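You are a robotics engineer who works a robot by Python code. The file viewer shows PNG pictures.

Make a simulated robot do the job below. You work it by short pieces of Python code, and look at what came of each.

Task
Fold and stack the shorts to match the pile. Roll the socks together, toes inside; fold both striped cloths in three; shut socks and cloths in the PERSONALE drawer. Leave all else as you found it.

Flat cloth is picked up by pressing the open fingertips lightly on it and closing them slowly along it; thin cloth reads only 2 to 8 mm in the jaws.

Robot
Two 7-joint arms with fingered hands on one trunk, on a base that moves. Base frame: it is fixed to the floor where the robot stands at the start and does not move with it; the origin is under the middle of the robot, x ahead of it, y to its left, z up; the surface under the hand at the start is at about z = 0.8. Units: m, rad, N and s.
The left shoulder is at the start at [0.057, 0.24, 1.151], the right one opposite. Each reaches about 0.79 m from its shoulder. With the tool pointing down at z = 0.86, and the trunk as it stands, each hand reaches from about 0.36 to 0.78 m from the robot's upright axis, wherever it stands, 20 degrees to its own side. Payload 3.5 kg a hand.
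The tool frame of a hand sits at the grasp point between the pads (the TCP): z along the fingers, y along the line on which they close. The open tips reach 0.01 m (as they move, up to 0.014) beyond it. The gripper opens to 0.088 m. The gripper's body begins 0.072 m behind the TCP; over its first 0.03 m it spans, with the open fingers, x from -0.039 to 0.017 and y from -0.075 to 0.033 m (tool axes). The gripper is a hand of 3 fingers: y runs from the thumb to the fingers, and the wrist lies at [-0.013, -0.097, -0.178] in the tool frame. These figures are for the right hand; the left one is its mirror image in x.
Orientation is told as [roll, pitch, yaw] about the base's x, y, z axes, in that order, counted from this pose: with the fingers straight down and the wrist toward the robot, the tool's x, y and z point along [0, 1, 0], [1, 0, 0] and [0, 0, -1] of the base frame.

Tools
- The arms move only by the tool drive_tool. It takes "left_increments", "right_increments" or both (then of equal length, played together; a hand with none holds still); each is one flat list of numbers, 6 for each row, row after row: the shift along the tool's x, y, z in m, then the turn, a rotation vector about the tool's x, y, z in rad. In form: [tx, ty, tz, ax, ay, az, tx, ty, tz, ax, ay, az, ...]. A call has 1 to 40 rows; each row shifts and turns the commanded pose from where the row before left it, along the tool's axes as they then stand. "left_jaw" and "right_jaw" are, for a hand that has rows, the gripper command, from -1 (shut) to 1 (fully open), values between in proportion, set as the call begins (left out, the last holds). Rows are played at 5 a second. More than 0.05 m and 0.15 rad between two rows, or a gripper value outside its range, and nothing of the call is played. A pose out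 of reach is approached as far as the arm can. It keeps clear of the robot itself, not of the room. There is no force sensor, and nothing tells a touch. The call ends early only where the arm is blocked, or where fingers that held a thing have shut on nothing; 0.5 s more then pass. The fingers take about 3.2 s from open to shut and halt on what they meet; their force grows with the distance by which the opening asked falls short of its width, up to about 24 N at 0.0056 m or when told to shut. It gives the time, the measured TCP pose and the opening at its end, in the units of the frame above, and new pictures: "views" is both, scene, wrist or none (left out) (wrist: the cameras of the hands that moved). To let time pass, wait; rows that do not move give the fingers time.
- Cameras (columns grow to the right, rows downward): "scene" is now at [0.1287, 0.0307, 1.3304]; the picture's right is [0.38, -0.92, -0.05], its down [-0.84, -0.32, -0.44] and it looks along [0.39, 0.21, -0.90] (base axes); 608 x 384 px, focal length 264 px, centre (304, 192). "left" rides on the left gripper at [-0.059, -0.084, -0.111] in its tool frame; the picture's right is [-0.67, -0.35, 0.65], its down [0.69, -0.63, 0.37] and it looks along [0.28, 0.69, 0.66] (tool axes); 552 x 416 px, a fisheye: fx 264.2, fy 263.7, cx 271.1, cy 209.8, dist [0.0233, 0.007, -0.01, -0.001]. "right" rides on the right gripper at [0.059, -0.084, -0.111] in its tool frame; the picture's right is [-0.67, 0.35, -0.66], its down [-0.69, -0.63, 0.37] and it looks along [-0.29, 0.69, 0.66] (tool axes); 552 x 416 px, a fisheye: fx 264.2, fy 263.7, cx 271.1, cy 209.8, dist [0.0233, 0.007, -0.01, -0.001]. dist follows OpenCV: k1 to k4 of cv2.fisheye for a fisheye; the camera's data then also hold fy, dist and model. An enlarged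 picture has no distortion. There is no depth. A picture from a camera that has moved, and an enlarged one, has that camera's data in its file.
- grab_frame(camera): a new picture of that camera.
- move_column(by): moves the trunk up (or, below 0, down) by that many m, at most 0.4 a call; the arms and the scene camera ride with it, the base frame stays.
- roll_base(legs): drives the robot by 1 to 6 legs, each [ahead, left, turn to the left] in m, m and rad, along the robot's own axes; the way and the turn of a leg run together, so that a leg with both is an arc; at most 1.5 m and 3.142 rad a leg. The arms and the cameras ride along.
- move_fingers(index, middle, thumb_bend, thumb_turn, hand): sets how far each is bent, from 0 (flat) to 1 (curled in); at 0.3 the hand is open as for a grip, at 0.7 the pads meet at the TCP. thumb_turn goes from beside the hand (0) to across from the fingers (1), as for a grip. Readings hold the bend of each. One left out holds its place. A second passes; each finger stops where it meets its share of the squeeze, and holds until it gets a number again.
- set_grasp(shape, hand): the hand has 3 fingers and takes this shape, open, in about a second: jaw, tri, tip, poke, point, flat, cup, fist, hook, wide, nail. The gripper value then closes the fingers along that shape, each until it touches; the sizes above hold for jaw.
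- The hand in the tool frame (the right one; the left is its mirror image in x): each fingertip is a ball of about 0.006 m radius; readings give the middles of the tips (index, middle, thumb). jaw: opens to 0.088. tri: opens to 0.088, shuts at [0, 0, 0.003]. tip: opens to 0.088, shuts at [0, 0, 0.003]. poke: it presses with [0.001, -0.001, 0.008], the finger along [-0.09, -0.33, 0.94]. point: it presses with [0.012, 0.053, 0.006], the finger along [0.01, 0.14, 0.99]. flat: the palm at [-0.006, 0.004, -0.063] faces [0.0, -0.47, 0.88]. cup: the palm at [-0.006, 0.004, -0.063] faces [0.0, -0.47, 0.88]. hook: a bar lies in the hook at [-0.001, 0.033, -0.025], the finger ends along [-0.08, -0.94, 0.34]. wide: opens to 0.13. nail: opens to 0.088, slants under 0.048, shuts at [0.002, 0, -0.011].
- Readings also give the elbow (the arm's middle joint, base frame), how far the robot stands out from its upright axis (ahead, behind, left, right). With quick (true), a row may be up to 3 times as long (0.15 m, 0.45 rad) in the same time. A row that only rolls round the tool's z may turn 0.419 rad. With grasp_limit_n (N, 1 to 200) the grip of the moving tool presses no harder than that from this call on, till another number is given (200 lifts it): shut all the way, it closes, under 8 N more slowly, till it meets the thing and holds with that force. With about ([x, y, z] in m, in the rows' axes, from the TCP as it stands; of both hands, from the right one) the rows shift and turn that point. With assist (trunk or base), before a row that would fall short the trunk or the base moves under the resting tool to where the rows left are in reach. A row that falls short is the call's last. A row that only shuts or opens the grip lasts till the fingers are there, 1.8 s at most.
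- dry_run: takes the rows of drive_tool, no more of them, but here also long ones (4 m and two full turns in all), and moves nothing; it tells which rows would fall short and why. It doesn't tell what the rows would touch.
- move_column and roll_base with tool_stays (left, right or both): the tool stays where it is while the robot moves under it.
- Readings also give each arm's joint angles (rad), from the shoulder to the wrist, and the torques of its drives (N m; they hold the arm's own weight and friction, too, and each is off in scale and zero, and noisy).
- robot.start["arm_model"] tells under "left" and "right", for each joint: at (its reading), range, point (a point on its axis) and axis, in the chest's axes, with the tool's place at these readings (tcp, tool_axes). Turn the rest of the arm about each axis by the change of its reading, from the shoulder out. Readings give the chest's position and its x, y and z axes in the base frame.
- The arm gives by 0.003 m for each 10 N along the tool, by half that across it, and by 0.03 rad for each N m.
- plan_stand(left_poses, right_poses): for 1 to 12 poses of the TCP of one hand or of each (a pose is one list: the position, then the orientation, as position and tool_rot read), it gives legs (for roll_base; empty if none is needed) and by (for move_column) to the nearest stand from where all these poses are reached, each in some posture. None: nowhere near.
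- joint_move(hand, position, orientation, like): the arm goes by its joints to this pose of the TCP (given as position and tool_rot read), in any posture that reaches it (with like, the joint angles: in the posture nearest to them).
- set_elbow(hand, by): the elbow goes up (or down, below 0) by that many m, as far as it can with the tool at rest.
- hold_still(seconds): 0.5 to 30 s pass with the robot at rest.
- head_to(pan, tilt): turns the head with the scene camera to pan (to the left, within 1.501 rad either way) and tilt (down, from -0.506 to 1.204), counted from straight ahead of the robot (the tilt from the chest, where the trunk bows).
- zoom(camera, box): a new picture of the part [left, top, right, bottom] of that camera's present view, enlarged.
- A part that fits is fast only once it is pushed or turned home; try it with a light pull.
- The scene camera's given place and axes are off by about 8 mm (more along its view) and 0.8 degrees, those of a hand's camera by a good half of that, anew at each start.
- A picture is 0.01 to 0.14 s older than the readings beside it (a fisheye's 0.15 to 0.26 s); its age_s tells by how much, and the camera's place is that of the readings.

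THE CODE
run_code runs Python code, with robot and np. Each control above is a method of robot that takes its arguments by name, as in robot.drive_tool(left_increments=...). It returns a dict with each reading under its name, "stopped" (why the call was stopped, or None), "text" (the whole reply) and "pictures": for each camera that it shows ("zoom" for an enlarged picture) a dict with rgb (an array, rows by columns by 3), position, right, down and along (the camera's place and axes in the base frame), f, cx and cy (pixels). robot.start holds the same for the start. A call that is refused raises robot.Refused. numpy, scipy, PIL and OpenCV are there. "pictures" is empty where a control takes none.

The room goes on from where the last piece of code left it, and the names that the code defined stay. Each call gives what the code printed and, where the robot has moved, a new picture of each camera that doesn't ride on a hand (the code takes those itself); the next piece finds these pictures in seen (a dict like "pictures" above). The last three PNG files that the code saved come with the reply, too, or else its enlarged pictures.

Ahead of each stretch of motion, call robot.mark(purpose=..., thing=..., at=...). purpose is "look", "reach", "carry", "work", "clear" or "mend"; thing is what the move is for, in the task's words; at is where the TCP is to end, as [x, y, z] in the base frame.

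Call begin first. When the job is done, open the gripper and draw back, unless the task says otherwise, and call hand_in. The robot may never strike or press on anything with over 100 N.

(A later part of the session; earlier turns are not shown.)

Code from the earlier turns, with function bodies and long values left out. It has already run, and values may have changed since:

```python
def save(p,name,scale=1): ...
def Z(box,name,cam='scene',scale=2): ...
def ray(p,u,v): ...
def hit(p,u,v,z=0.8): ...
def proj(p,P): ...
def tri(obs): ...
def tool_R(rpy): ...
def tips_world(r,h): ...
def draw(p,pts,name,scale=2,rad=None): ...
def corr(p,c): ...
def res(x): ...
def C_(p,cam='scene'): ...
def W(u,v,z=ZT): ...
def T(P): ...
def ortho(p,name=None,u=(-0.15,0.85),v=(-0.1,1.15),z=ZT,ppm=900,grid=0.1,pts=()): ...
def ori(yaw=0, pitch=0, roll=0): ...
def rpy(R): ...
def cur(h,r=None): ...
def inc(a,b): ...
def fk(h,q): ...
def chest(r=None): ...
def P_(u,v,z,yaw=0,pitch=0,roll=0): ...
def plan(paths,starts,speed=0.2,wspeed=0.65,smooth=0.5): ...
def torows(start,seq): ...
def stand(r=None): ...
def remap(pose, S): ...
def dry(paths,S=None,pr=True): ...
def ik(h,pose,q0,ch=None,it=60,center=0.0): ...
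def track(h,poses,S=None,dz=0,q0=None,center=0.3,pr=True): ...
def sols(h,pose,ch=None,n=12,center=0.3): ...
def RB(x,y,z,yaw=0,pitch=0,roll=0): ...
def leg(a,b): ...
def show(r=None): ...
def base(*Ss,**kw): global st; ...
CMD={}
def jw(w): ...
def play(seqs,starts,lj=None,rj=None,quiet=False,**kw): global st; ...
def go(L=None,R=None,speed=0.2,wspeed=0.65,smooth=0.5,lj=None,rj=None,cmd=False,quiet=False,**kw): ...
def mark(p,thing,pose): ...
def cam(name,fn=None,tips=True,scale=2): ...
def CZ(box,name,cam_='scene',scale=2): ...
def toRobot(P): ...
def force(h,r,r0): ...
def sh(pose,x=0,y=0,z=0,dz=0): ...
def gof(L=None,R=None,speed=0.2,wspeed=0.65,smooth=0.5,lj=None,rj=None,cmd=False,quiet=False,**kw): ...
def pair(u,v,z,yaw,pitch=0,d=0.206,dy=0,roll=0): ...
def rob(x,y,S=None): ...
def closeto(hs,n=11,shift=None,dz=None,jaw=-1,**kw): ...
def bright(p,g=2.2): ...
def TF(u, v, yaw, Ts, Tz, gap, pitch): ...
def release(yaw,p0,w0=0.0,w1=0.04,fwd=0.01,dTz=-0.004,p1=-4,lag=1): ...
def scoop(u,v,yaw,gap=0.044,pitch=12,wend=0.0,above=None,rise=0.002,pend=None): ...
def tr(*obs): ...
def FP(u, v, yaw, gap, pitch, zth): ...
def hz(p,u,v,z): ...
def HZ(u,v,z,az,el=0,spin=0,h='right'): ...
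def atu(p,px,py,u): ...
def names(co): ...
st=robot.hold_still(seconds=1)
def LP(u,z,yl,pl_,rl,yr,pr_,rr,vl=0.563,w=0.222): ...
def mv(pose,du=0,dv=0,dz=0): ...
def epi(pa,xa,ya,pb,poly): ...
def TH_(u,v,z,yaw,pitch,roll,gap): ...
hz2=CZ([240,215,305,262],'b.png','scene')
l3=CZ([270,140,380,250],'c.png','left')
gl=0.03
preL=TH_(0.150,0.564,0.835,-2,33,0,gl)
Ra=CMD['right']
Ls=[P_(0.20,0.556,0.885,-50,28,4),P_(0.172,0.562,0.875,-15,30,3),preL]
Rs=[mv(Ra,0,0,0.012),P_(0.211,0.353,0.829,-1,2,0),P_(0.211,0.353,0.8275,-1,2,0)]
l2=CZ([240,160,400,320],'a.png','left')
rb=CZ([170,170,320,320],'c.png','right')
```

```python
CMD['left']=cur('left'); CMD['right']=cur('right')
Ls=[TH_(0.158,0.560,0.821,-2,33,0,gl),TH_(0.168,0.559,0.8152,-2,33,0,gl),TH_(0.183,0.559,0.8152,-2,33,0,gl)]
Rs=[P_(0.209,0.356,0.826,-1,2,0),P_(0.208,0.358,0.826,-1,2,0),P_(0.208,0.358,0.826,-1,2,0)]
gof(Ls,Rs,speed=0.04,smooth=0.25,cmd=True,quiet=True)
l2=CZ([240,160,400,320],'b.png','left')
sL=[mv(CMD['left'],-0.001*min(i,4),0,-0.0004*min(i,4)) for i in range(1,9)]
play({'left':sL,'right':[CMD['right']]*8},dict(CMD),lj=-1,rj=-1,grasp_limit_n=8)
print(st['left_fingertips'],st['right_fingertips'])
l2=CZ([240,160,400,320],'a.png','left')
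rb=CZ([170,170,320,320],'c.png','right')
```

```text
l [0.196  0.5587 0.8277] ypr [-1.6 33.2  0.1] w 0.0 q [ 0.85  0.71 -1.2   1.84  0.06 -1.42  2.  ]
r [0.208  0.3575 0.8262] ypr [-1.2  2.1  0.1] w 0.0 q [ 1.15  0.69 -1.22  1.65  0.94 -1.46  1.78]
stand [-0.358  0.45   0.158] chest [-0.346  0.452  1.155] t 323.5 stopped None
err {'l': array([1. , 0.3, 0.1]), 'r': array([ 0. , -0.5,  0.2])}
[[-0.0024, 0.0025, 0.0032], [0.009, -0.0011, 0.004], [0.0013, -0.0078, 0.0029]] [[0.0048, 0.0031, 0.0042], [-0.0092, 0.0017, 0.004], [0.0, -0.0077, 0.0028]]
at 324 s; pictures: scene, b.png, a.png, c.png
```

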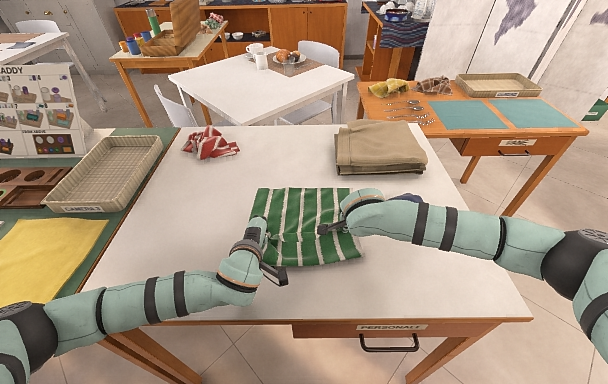

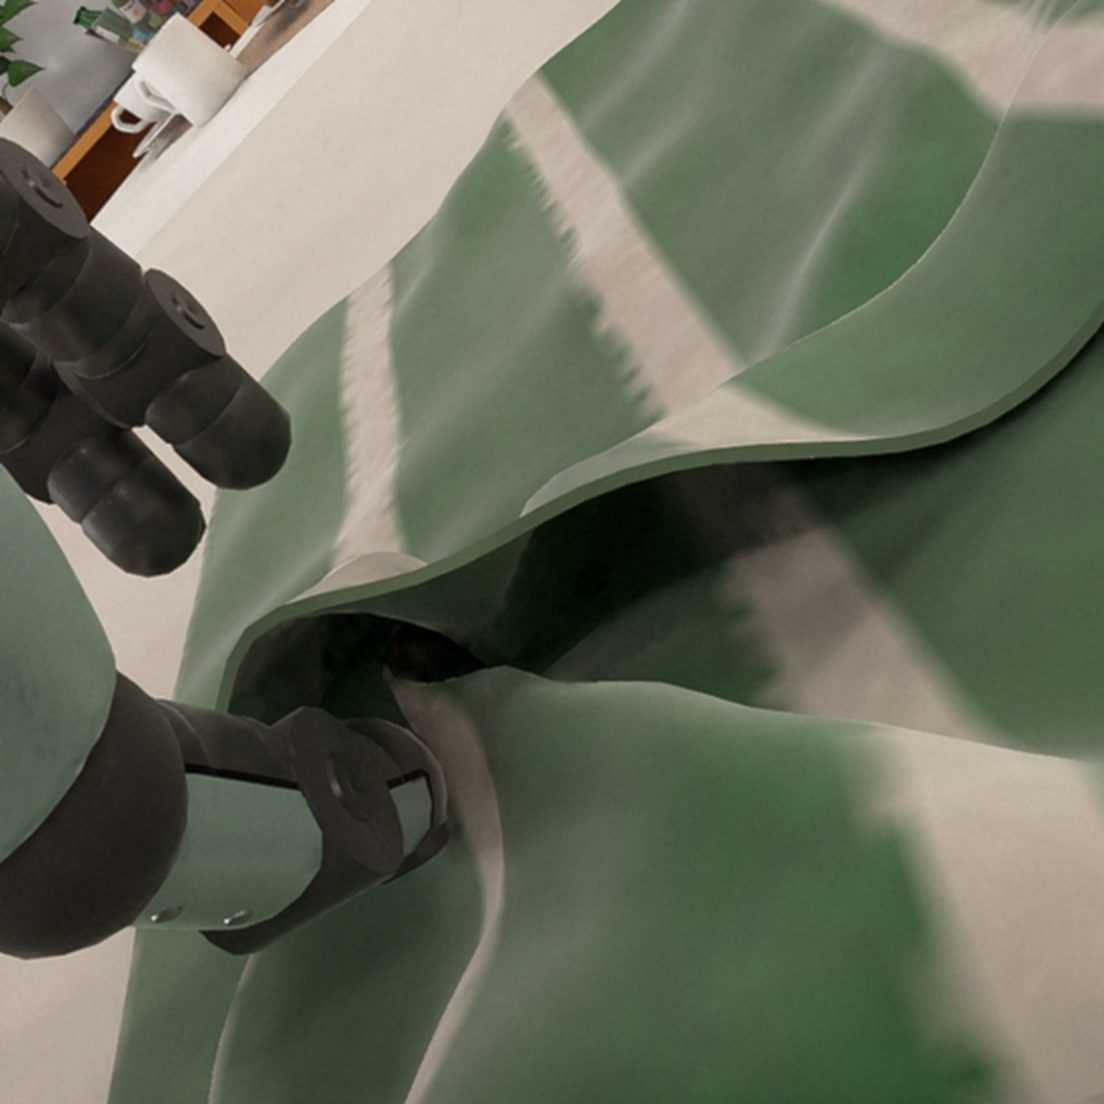

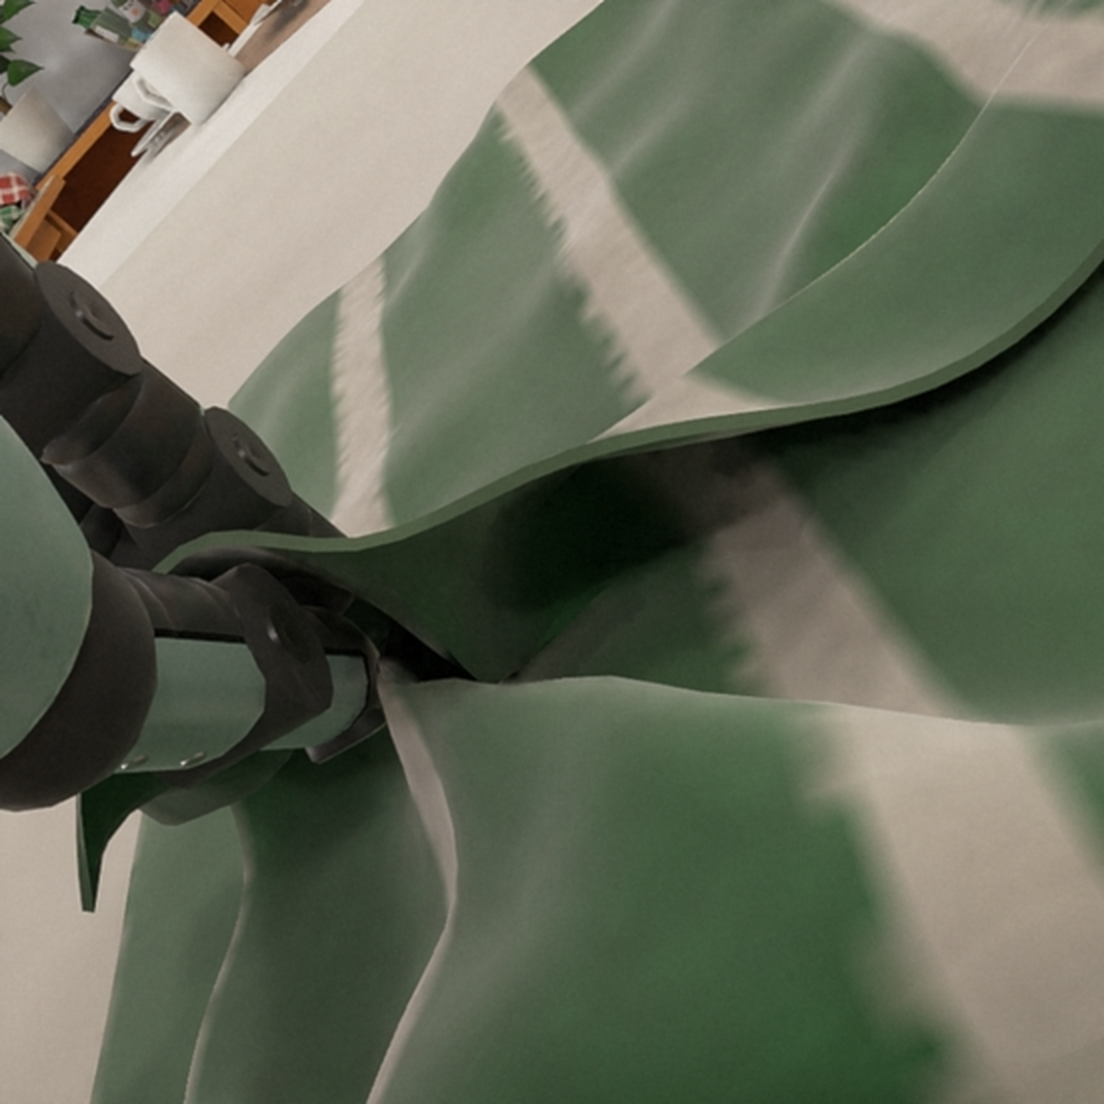

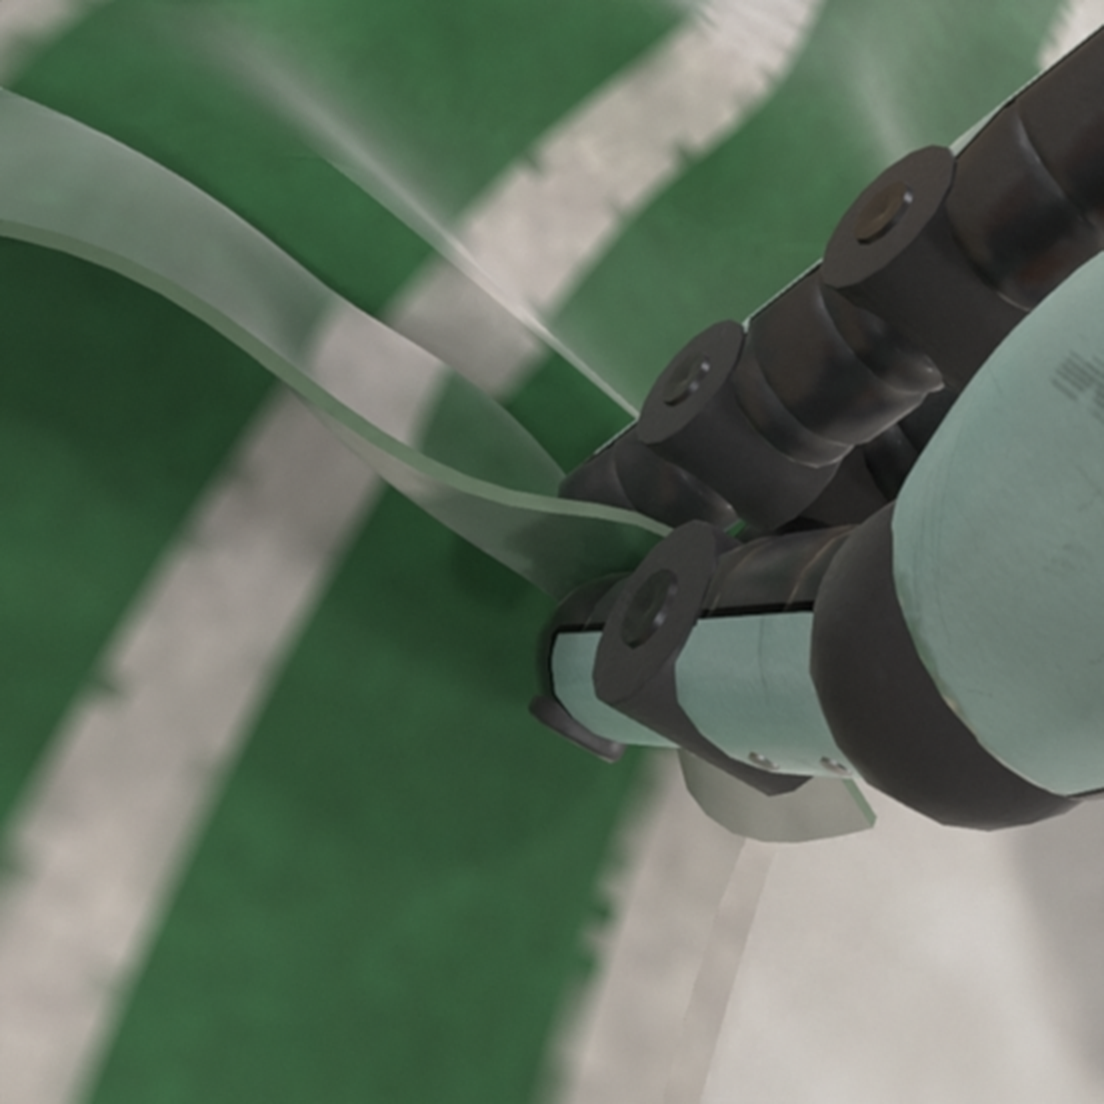

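```python
Ls=[P_(0.185,0.566,0.865,-3,15,0),P_(0.14,0.575,0.93,-4,5,-3),P_(0.10,0.578,0.965,-4,5,-3)]
Rs=[P_(0.192,0.360,0.862,0,2,0),P_(0.142,0.362,0.93,3,4,3),P_(0.10,0.363,0.965,4,5,3)]
mark('mend','green striped cloth',Rs[-1])
gof(Ls,Rs,speed=0.1,smooth=0.4,cmd=True)
hb=CZ([200,150,410,300],'b.png','scene')
pl=cam('left','a.png'); pr=cam('right','c.png')
```

```text
l [0.0998 0.5784 0.9647] ypr [-3.6  5.3 -2.9] w 0.0 q [ 1.12  1.01 -0.94  2.31  1.29 -1.86  1.97]
r [0.0997 0.3624 0.9659] ypr [4.  4.8 3.1] w 0.0 q [ 1.28  0.94 -1.09  2.27  1.31 -1.87  2.1 ]
stand [-0.358  0.45   0.158] chest [-0.346  0.451  1.155] t 326.5 stopped None
err {'l': array([-0.2,  0.4, -0.3]), 'r': array([-0.3, -0.6,  0.9])}
at 327 s; pictures: scene, b.png, a.png, c.png
```

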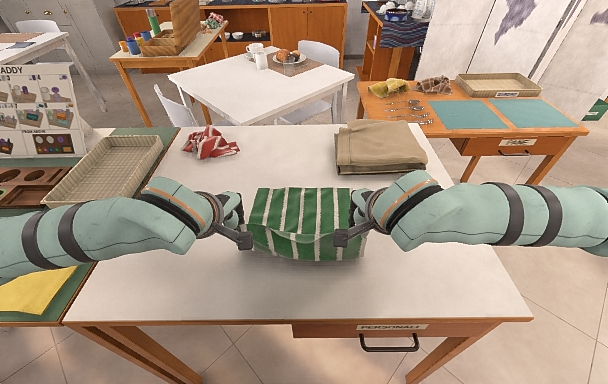

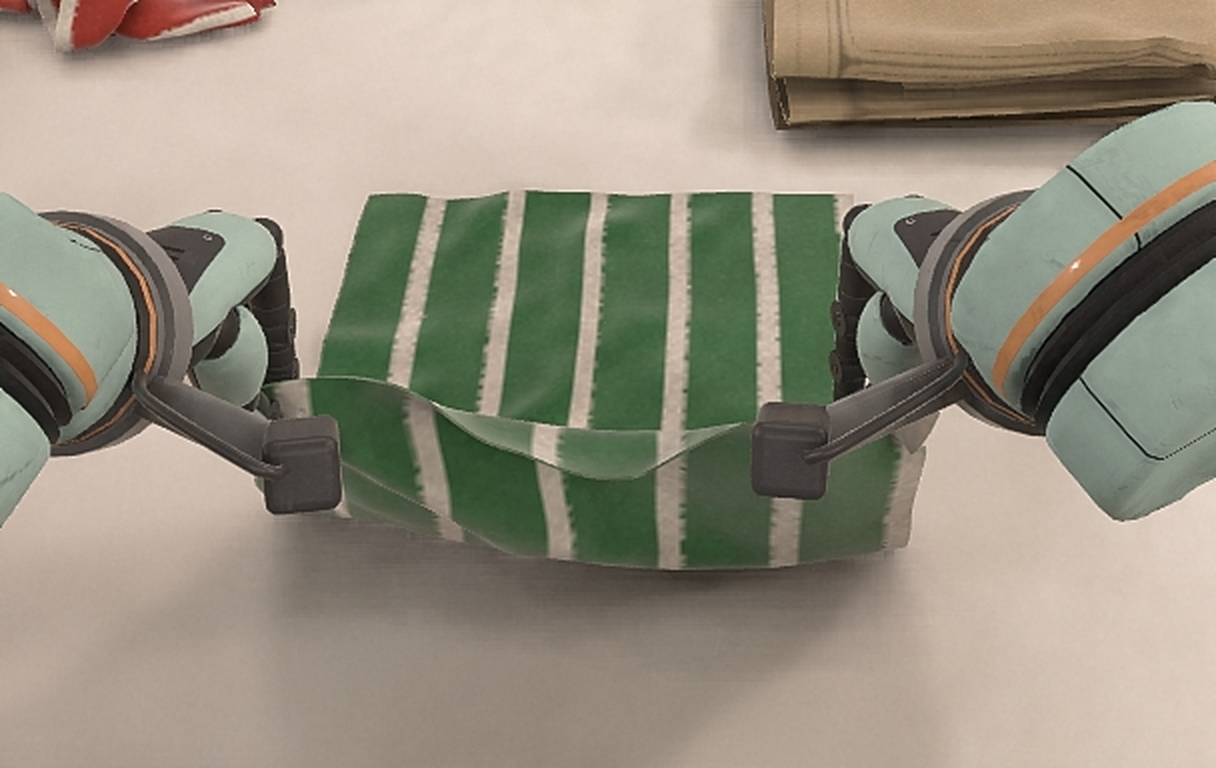

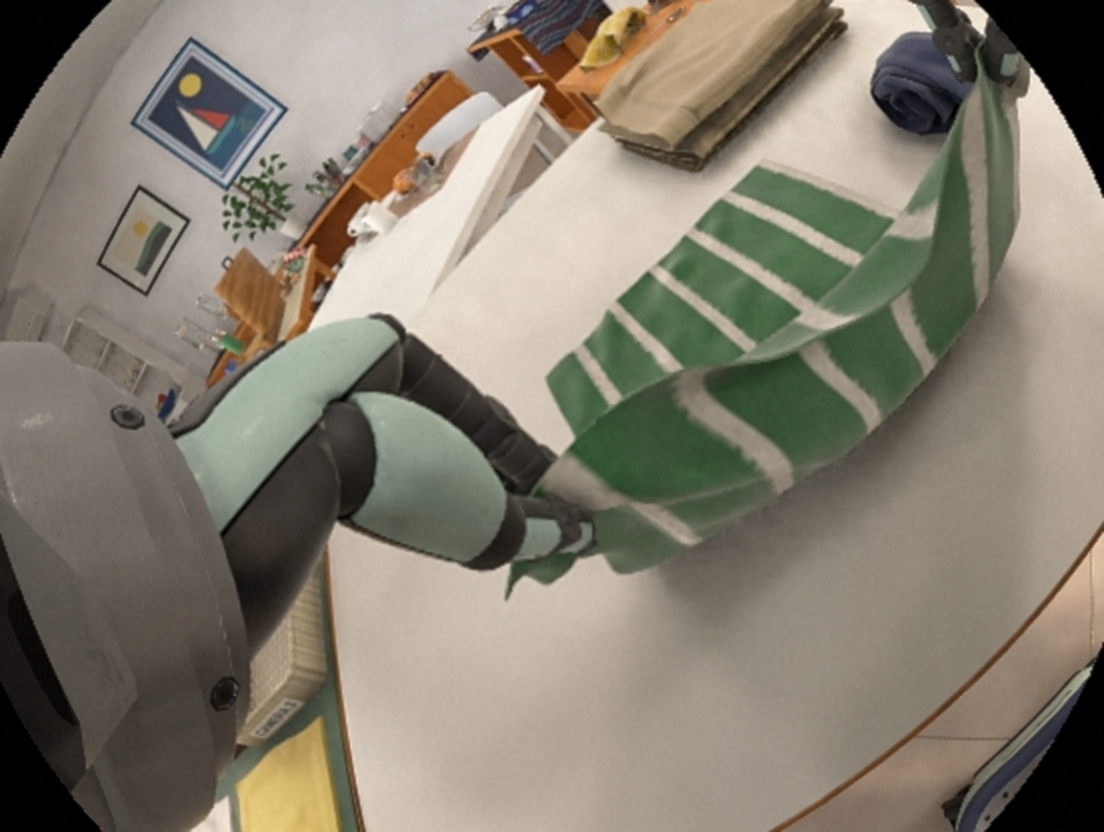

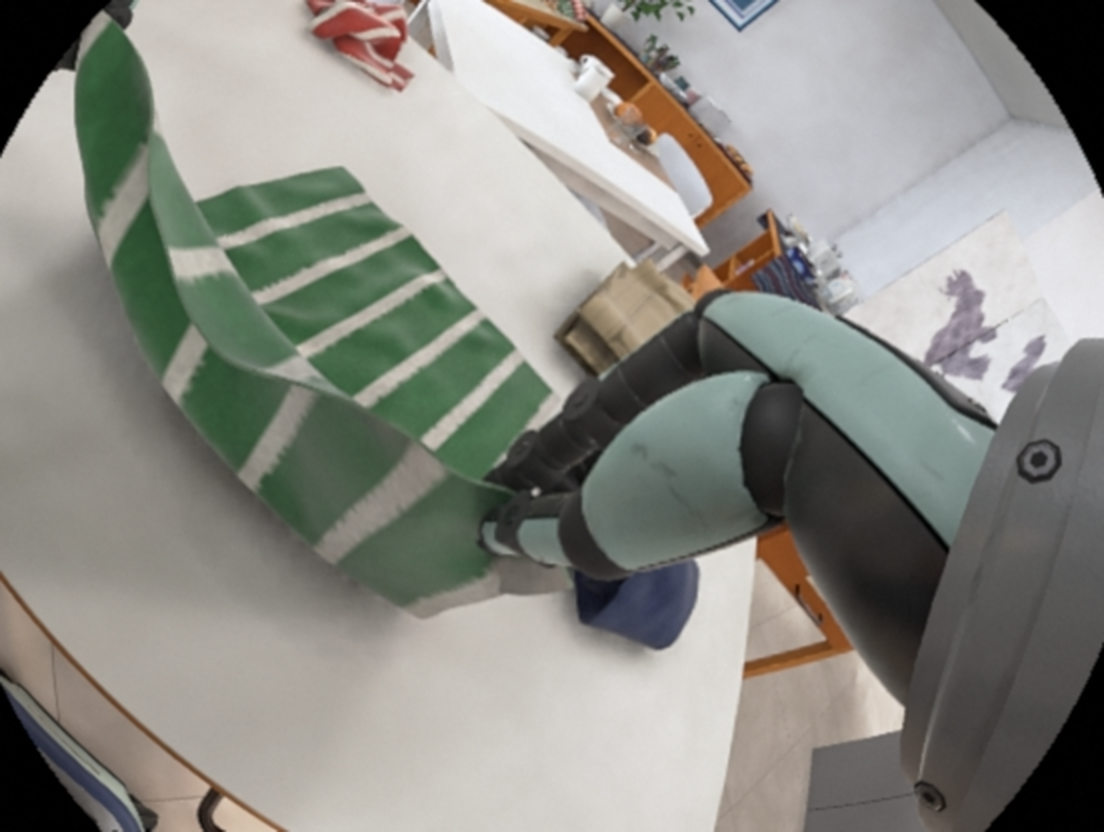

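```python
p=cam('scene'); o=ortho(p,'c.png',u=(0.0,0.45),v=(0.25,0.7),z=0.803,ppm=2000,grid=0.05)
for pt in (-45,-40,-35):
    Ls=[P_(0.115,0.582,0.945,-4,-25,-3),P_(0.16,0.582,0.89,-4,pt,-5),P_(0.212,0.582,0.828,-4,pt,-5)]
    Rs=[P_(0.118,0.359,0.945,4,-25,3),P_(0.168,0.359,0.89,4,pt,5),P_(0.224,0.359,0.828,4,pt,5)]
    t=dry({'left':Ls,'right':Rs},pr=False); print(pt,t[:200])
    if 'every row' in t: break
mark('work','green striped cloth',Rs[-1])
gof(Ls[:1],Rs[:1],speed=0.08,smooth=0.4,cmd=True)
hb=CZ([200,150,410,300],'b.png','scene')
pl=cam('left','a.png')
```

```text
-45 right hand would fall short: row 3 (row 3: the arm is stretched; short by 0.009 m and 0.0 rad; the last pose is in reach with the trunk moved by -0.1 m; with assist the robot looks for a place from wh
-40 every row is in reach
l [0.115  0.5824 0.9452] ypr [ -3.7 -24.8  -3.1] w 0.0 q [ 1.28  0.92 -0.99  1.86  1.88 -1.89  1.72]
r [0.1174 0.3591 0.9462] ypr [  4.2 -25.1   3.3] w 0.0 q [ 1.38  0.85 -1.1   1.81  1.88 -1.83  1.76]
stand [-0.358  0.45   0.158] chest [-0.346  0.451  1.155] t 328.4 stopped None
err {'l': array([-0. ,  0.4,  0.2]), 'r': array([-0.6,  0.1,  1.2])}
at 328 s; pictures: scene, c.png, b.png, a.png
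```

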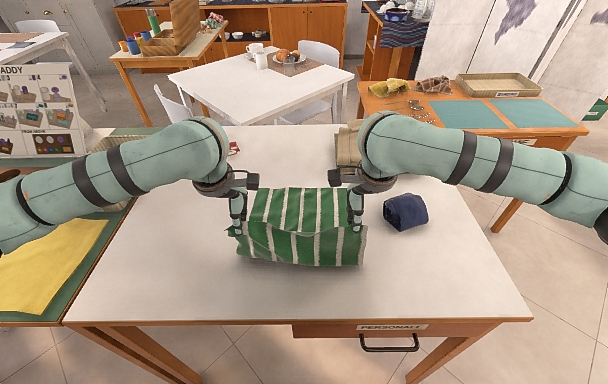

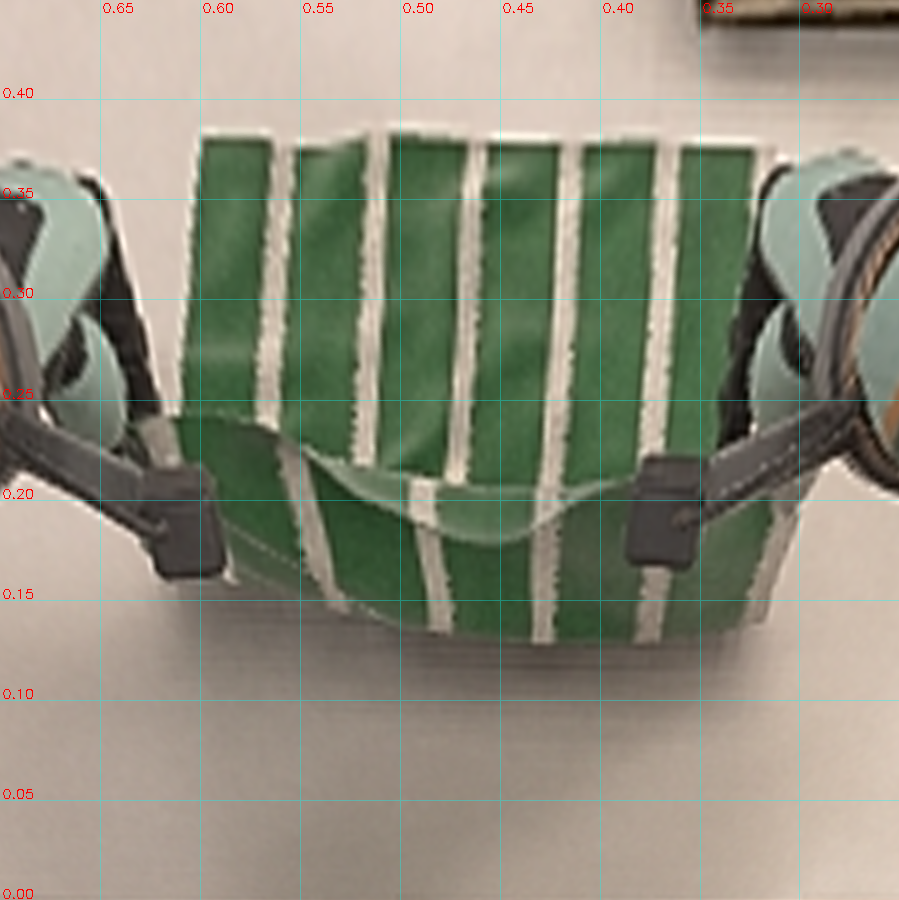

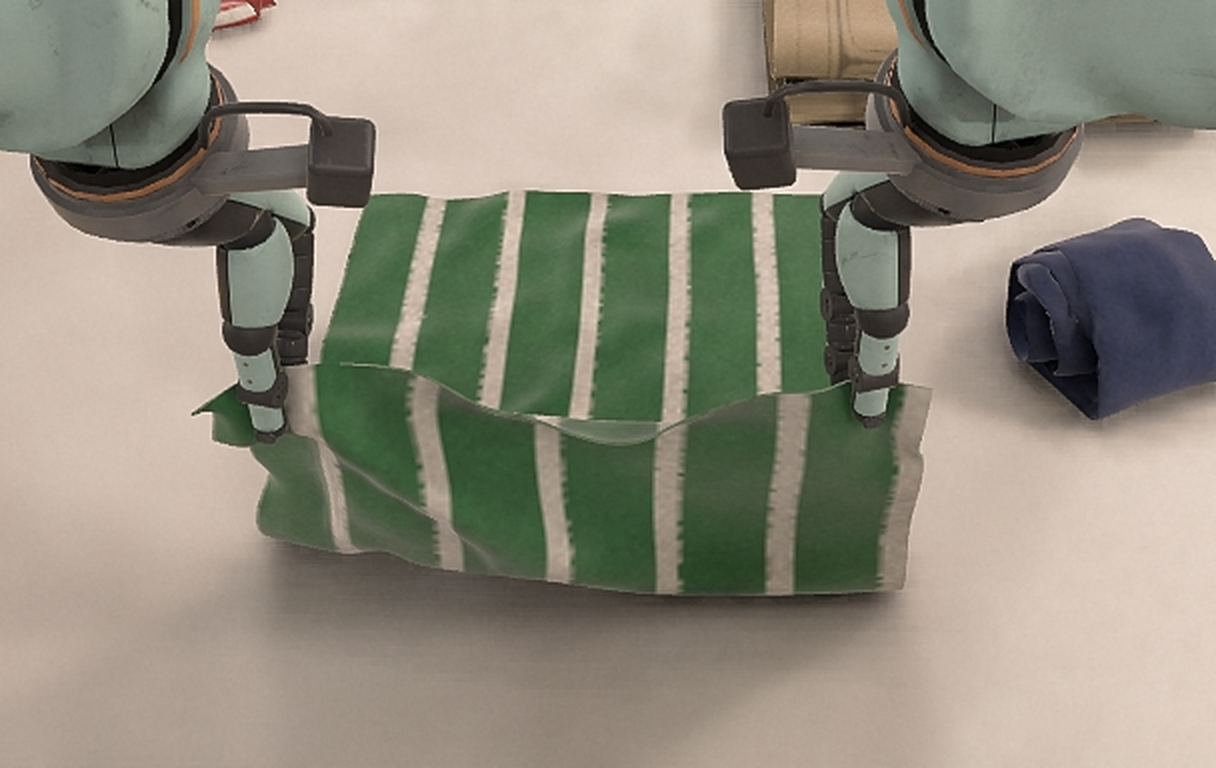

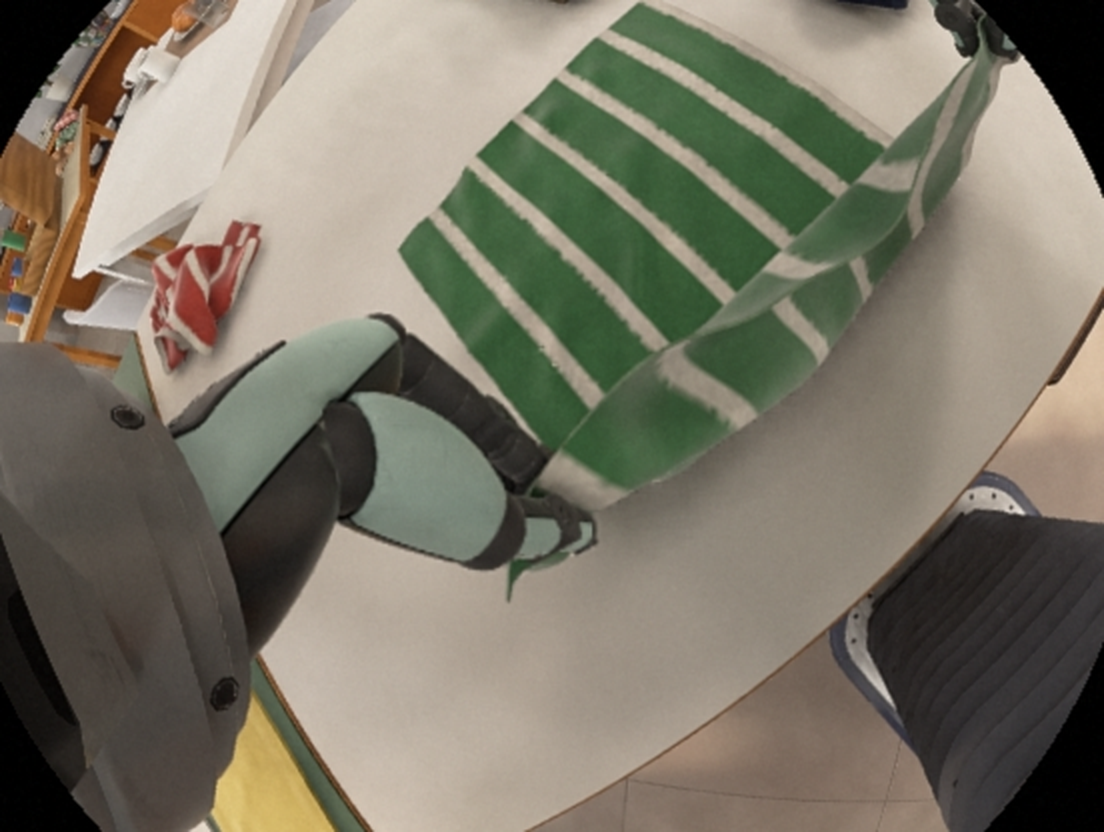

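```python
Ls=[P_(0.135,0.585,0.92,-4,-36,-4),P_(0.168,0.584,0.878,-4,-40,-5),P_(0.212,0.583,0.828,-4,-40,-5)]
Rs=[P_(0.138,0.348,0.92,4,-36,4),P_(0.174,0.347,0.878,4,-40,5),P_(0.221,0.346,0.828,4,-40,5)]
gof(Ls,Rs,speed=0.07,smooth=0.4,cmd=True)
hb=CZ([210,160,400,295],'b.png','scene')
p=cam('scene'); o=ortho(p,'c.png',u=(0.0,0.45),v=(0.25,0.7),z=0.806,ppm=2000,grid=0.05)
pl=cam('left','a.png')
```

```text
l [0.2127 0.5838 0.828 ] ypr [ -3.3 -39.8  -4.6] w 0.0 q [ 1.29  0.48 -1.01  0.84  1.84 -1.78  1.1 ]
r [0.2214 0.3462 0.8275] ypr [  4.1 -39.9   5.1] w 0.0 q [ 1.36  0.39 -1.08  0.7   1.88 -1.73  1.04]
stand [-0.358  0.45   0.158] chest [-0.345  0.452  1.155] t 332.1 stopped None
err {'l': array([0.7, 0.8, 0. ]), 'r': array([ 0.4,  0.2, -0.5])}
at 332 s; pictures: scene, b.png, c.png, a.png
```

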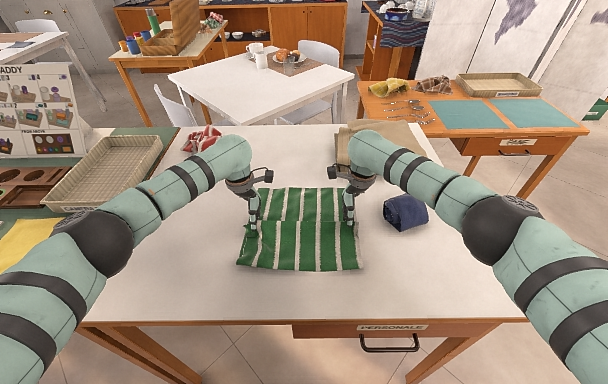

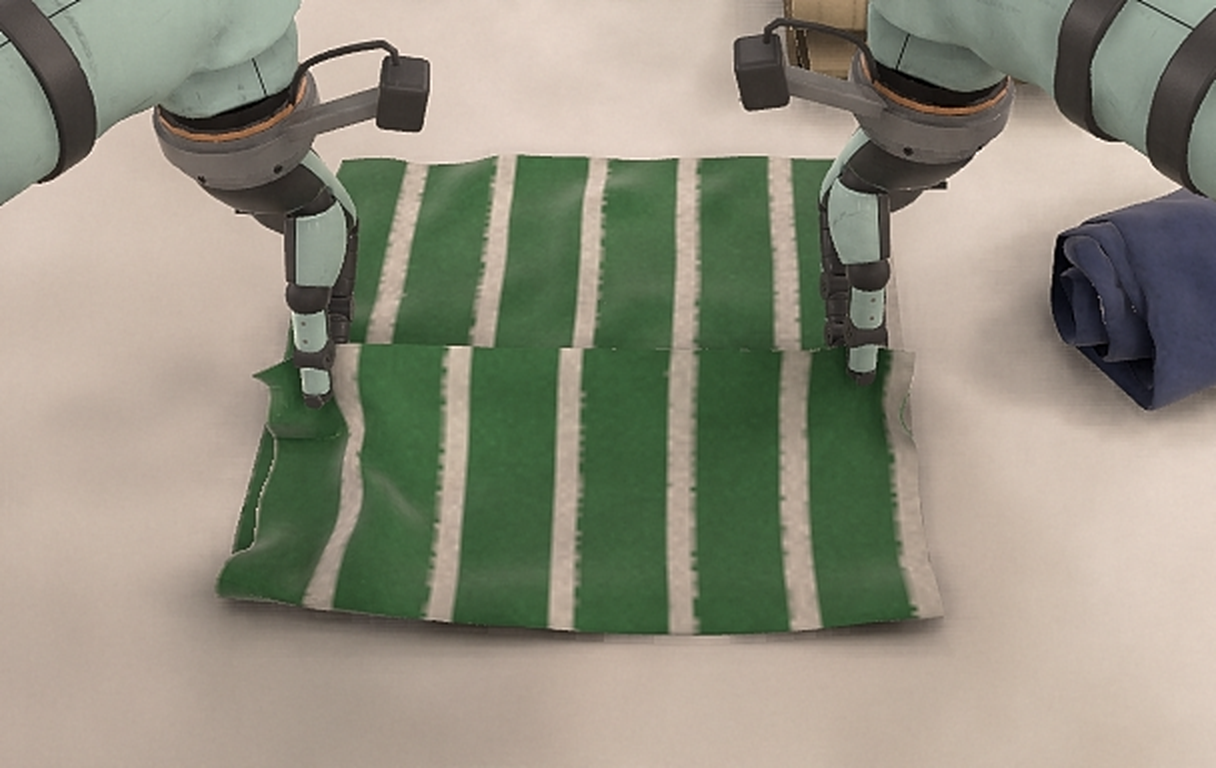

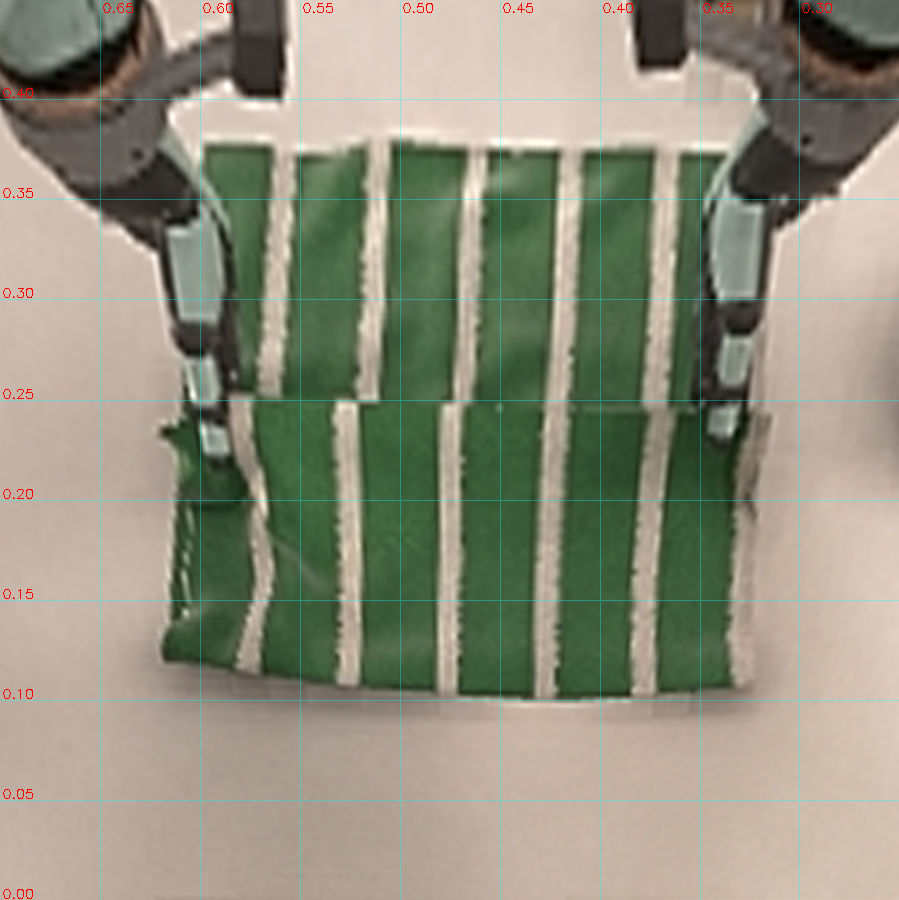

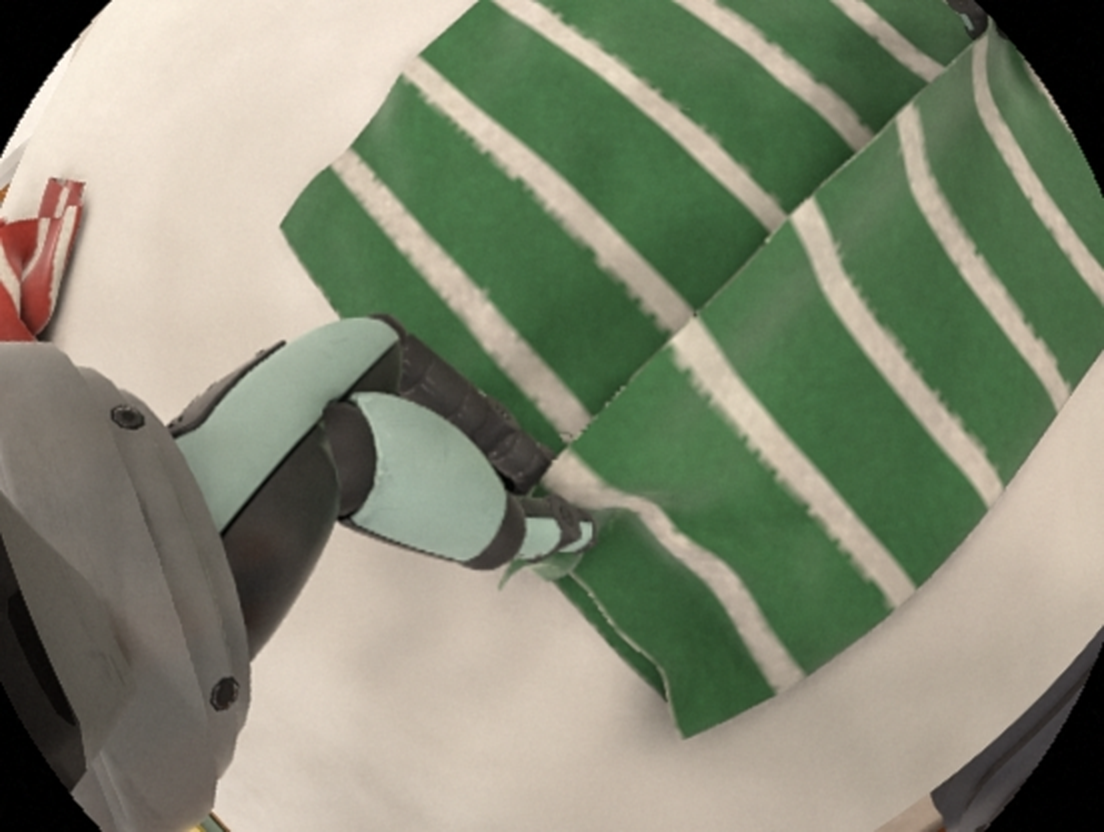

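```python
La,Ra=CMD['left'],CMD['right']
mark('clear','green striped cloth',P_(0.25,0.32,0.84))
play({'left':[mv(La,0,0,0.001*i) for i in range(1,5)],'right':[mv(Ra,0,0,0.001*i) for i in range(1,5)]},dict(CMD),lj=jw(0.02),rj=jw(0.02),quiet=True)
gof([P_(0.226,0.600,0.831,-4,-36,-5),P_(0.245,0.612,0.834,-4,-28,-5)],[P_(0.233,0.332,0.831,4,-35,4),P_(0.252,0.322,0.834,4,-26,3)],speed=0.05,smooth=0.25,cmd=True,quiet=True)
hb0=CZ([210,160,400,295],'c.png','scene')
mark('reach','green striped cloth',P_(0.343,0.33,0.81))
gof([P_(0.275,0.605,0.858,-5,-12,-2),P_(0.335,0.586,0.85,-6,0,0)],[P_(0.278,0.326,0.858,3,-12,2),P_(0.332,0.331,0.85,0,0,0)],speed=0.1,smooth=0.4,cmd=True,lj=jw(0.046),rj=jw(0.046))
hb=CZ([210,160,400,295],'b.png','scene')
pl=cam('left','a.png')
```

```text
l [0.3353 0.5874 0.851 ] ypr [-5.8 -0.   0.1] w 0.0446 q [ 1.26  0.52 -1.    0.96  1.12 -1.11  0.96]
r [0.3316 0.3314 0.85  ] ypr [-0.2 -0.3  0. ] w 0.0451 q [ 1.32  0.52 -1.13  0.98  1.13 -1.15  1.19]
stand [-0.358  0.45   0.158] chest [-0.345  0.451  1.155] t 337.7 stopped None
err {'l': array([0.3, 1.4, 1. ]), 'r': array([-0.4,  0.4,  0. ])}
at 338 s; pictures: scene, c.png, b.png, a.png
```

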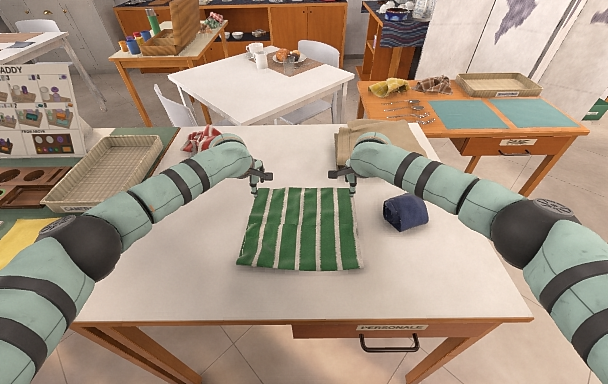

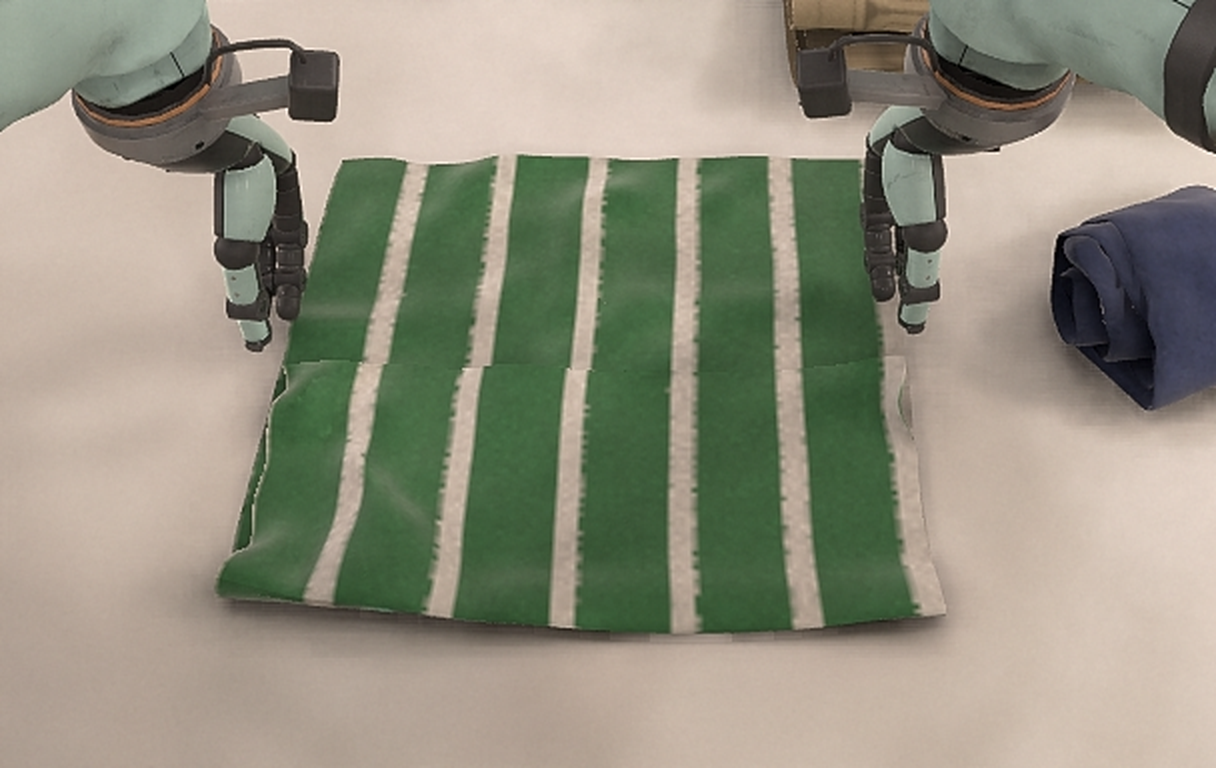

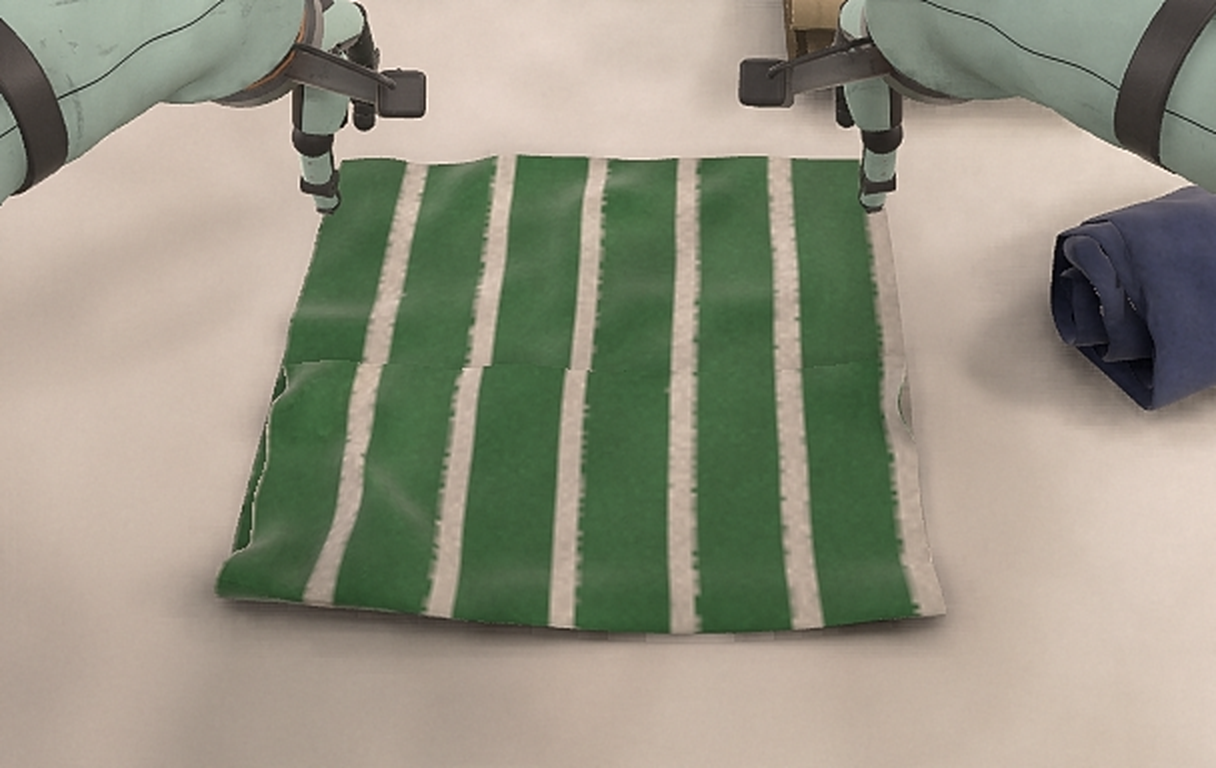

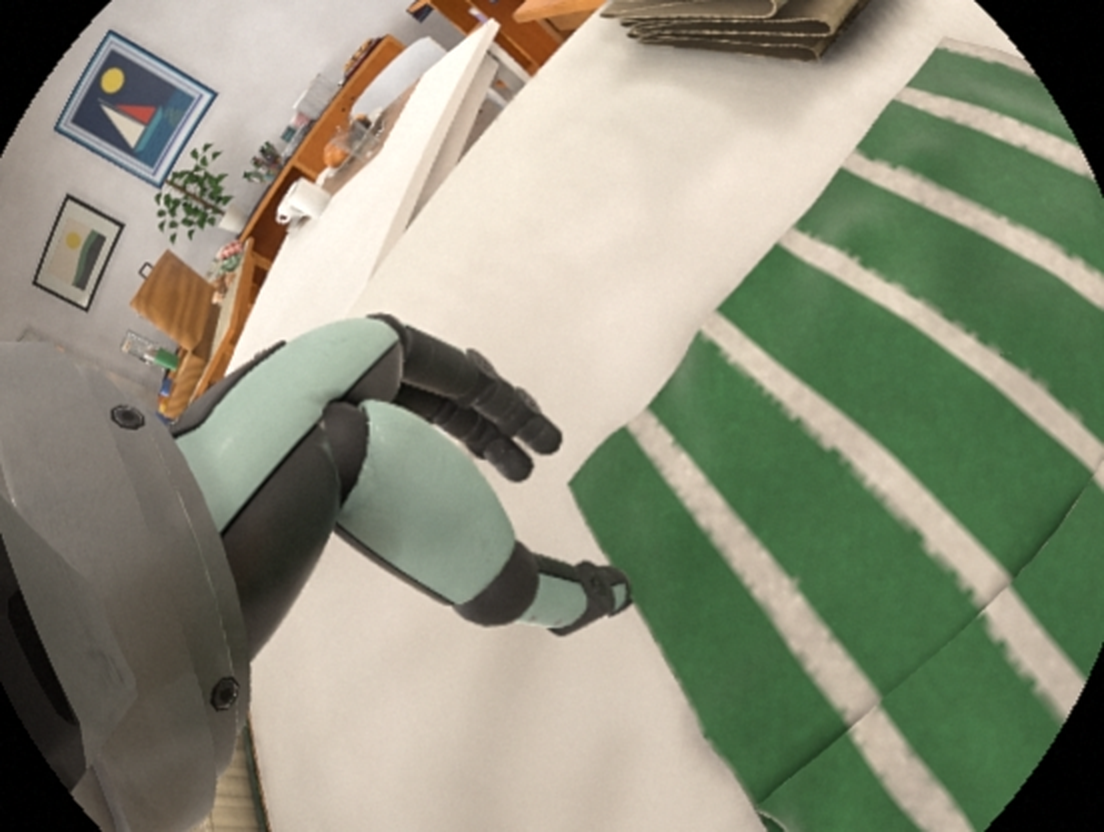

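```python
pr=cam('right','c.png')
print('far left',hz(pl,569,484,0.802),hz(hb,343,160,0.802),'left edge',hz(pl,700,730,0.802))
print('inner edge',hz(hb,290,364,0.806),hz(hb,580,369,0.806),hz(hb,900,366,0.806))
print('fold',hz(hb,219,592,0.812),hz(hb,440,618,0.81),hz(hb,685,633,0.808),hz(hb,945,614,0.81))
print('far edge',hz(hb,416,164,0.802),hz(hb,690,158,0.802),hz(hb,780,157,0.802))
```

```text
far left [0.382 0.599 0.802] [0.382 0.599 0.802] left edge [0.271 0.611 0.802]
inner edge [0.24  0.606 0.806] [0.235 0.47  0.806] [0.235 0.322 0.806]
fold [0.118 0.615 0.812] [0.106 0.525 0.81 ] [0.1   0.427 0.808] [0.106 0.323 0.81 ]
far edge [0.378 0.559 0.802] [0.38  0.413 0.802] [0.38  0.365 0.802]
at 338 s; pictures: c.png
```

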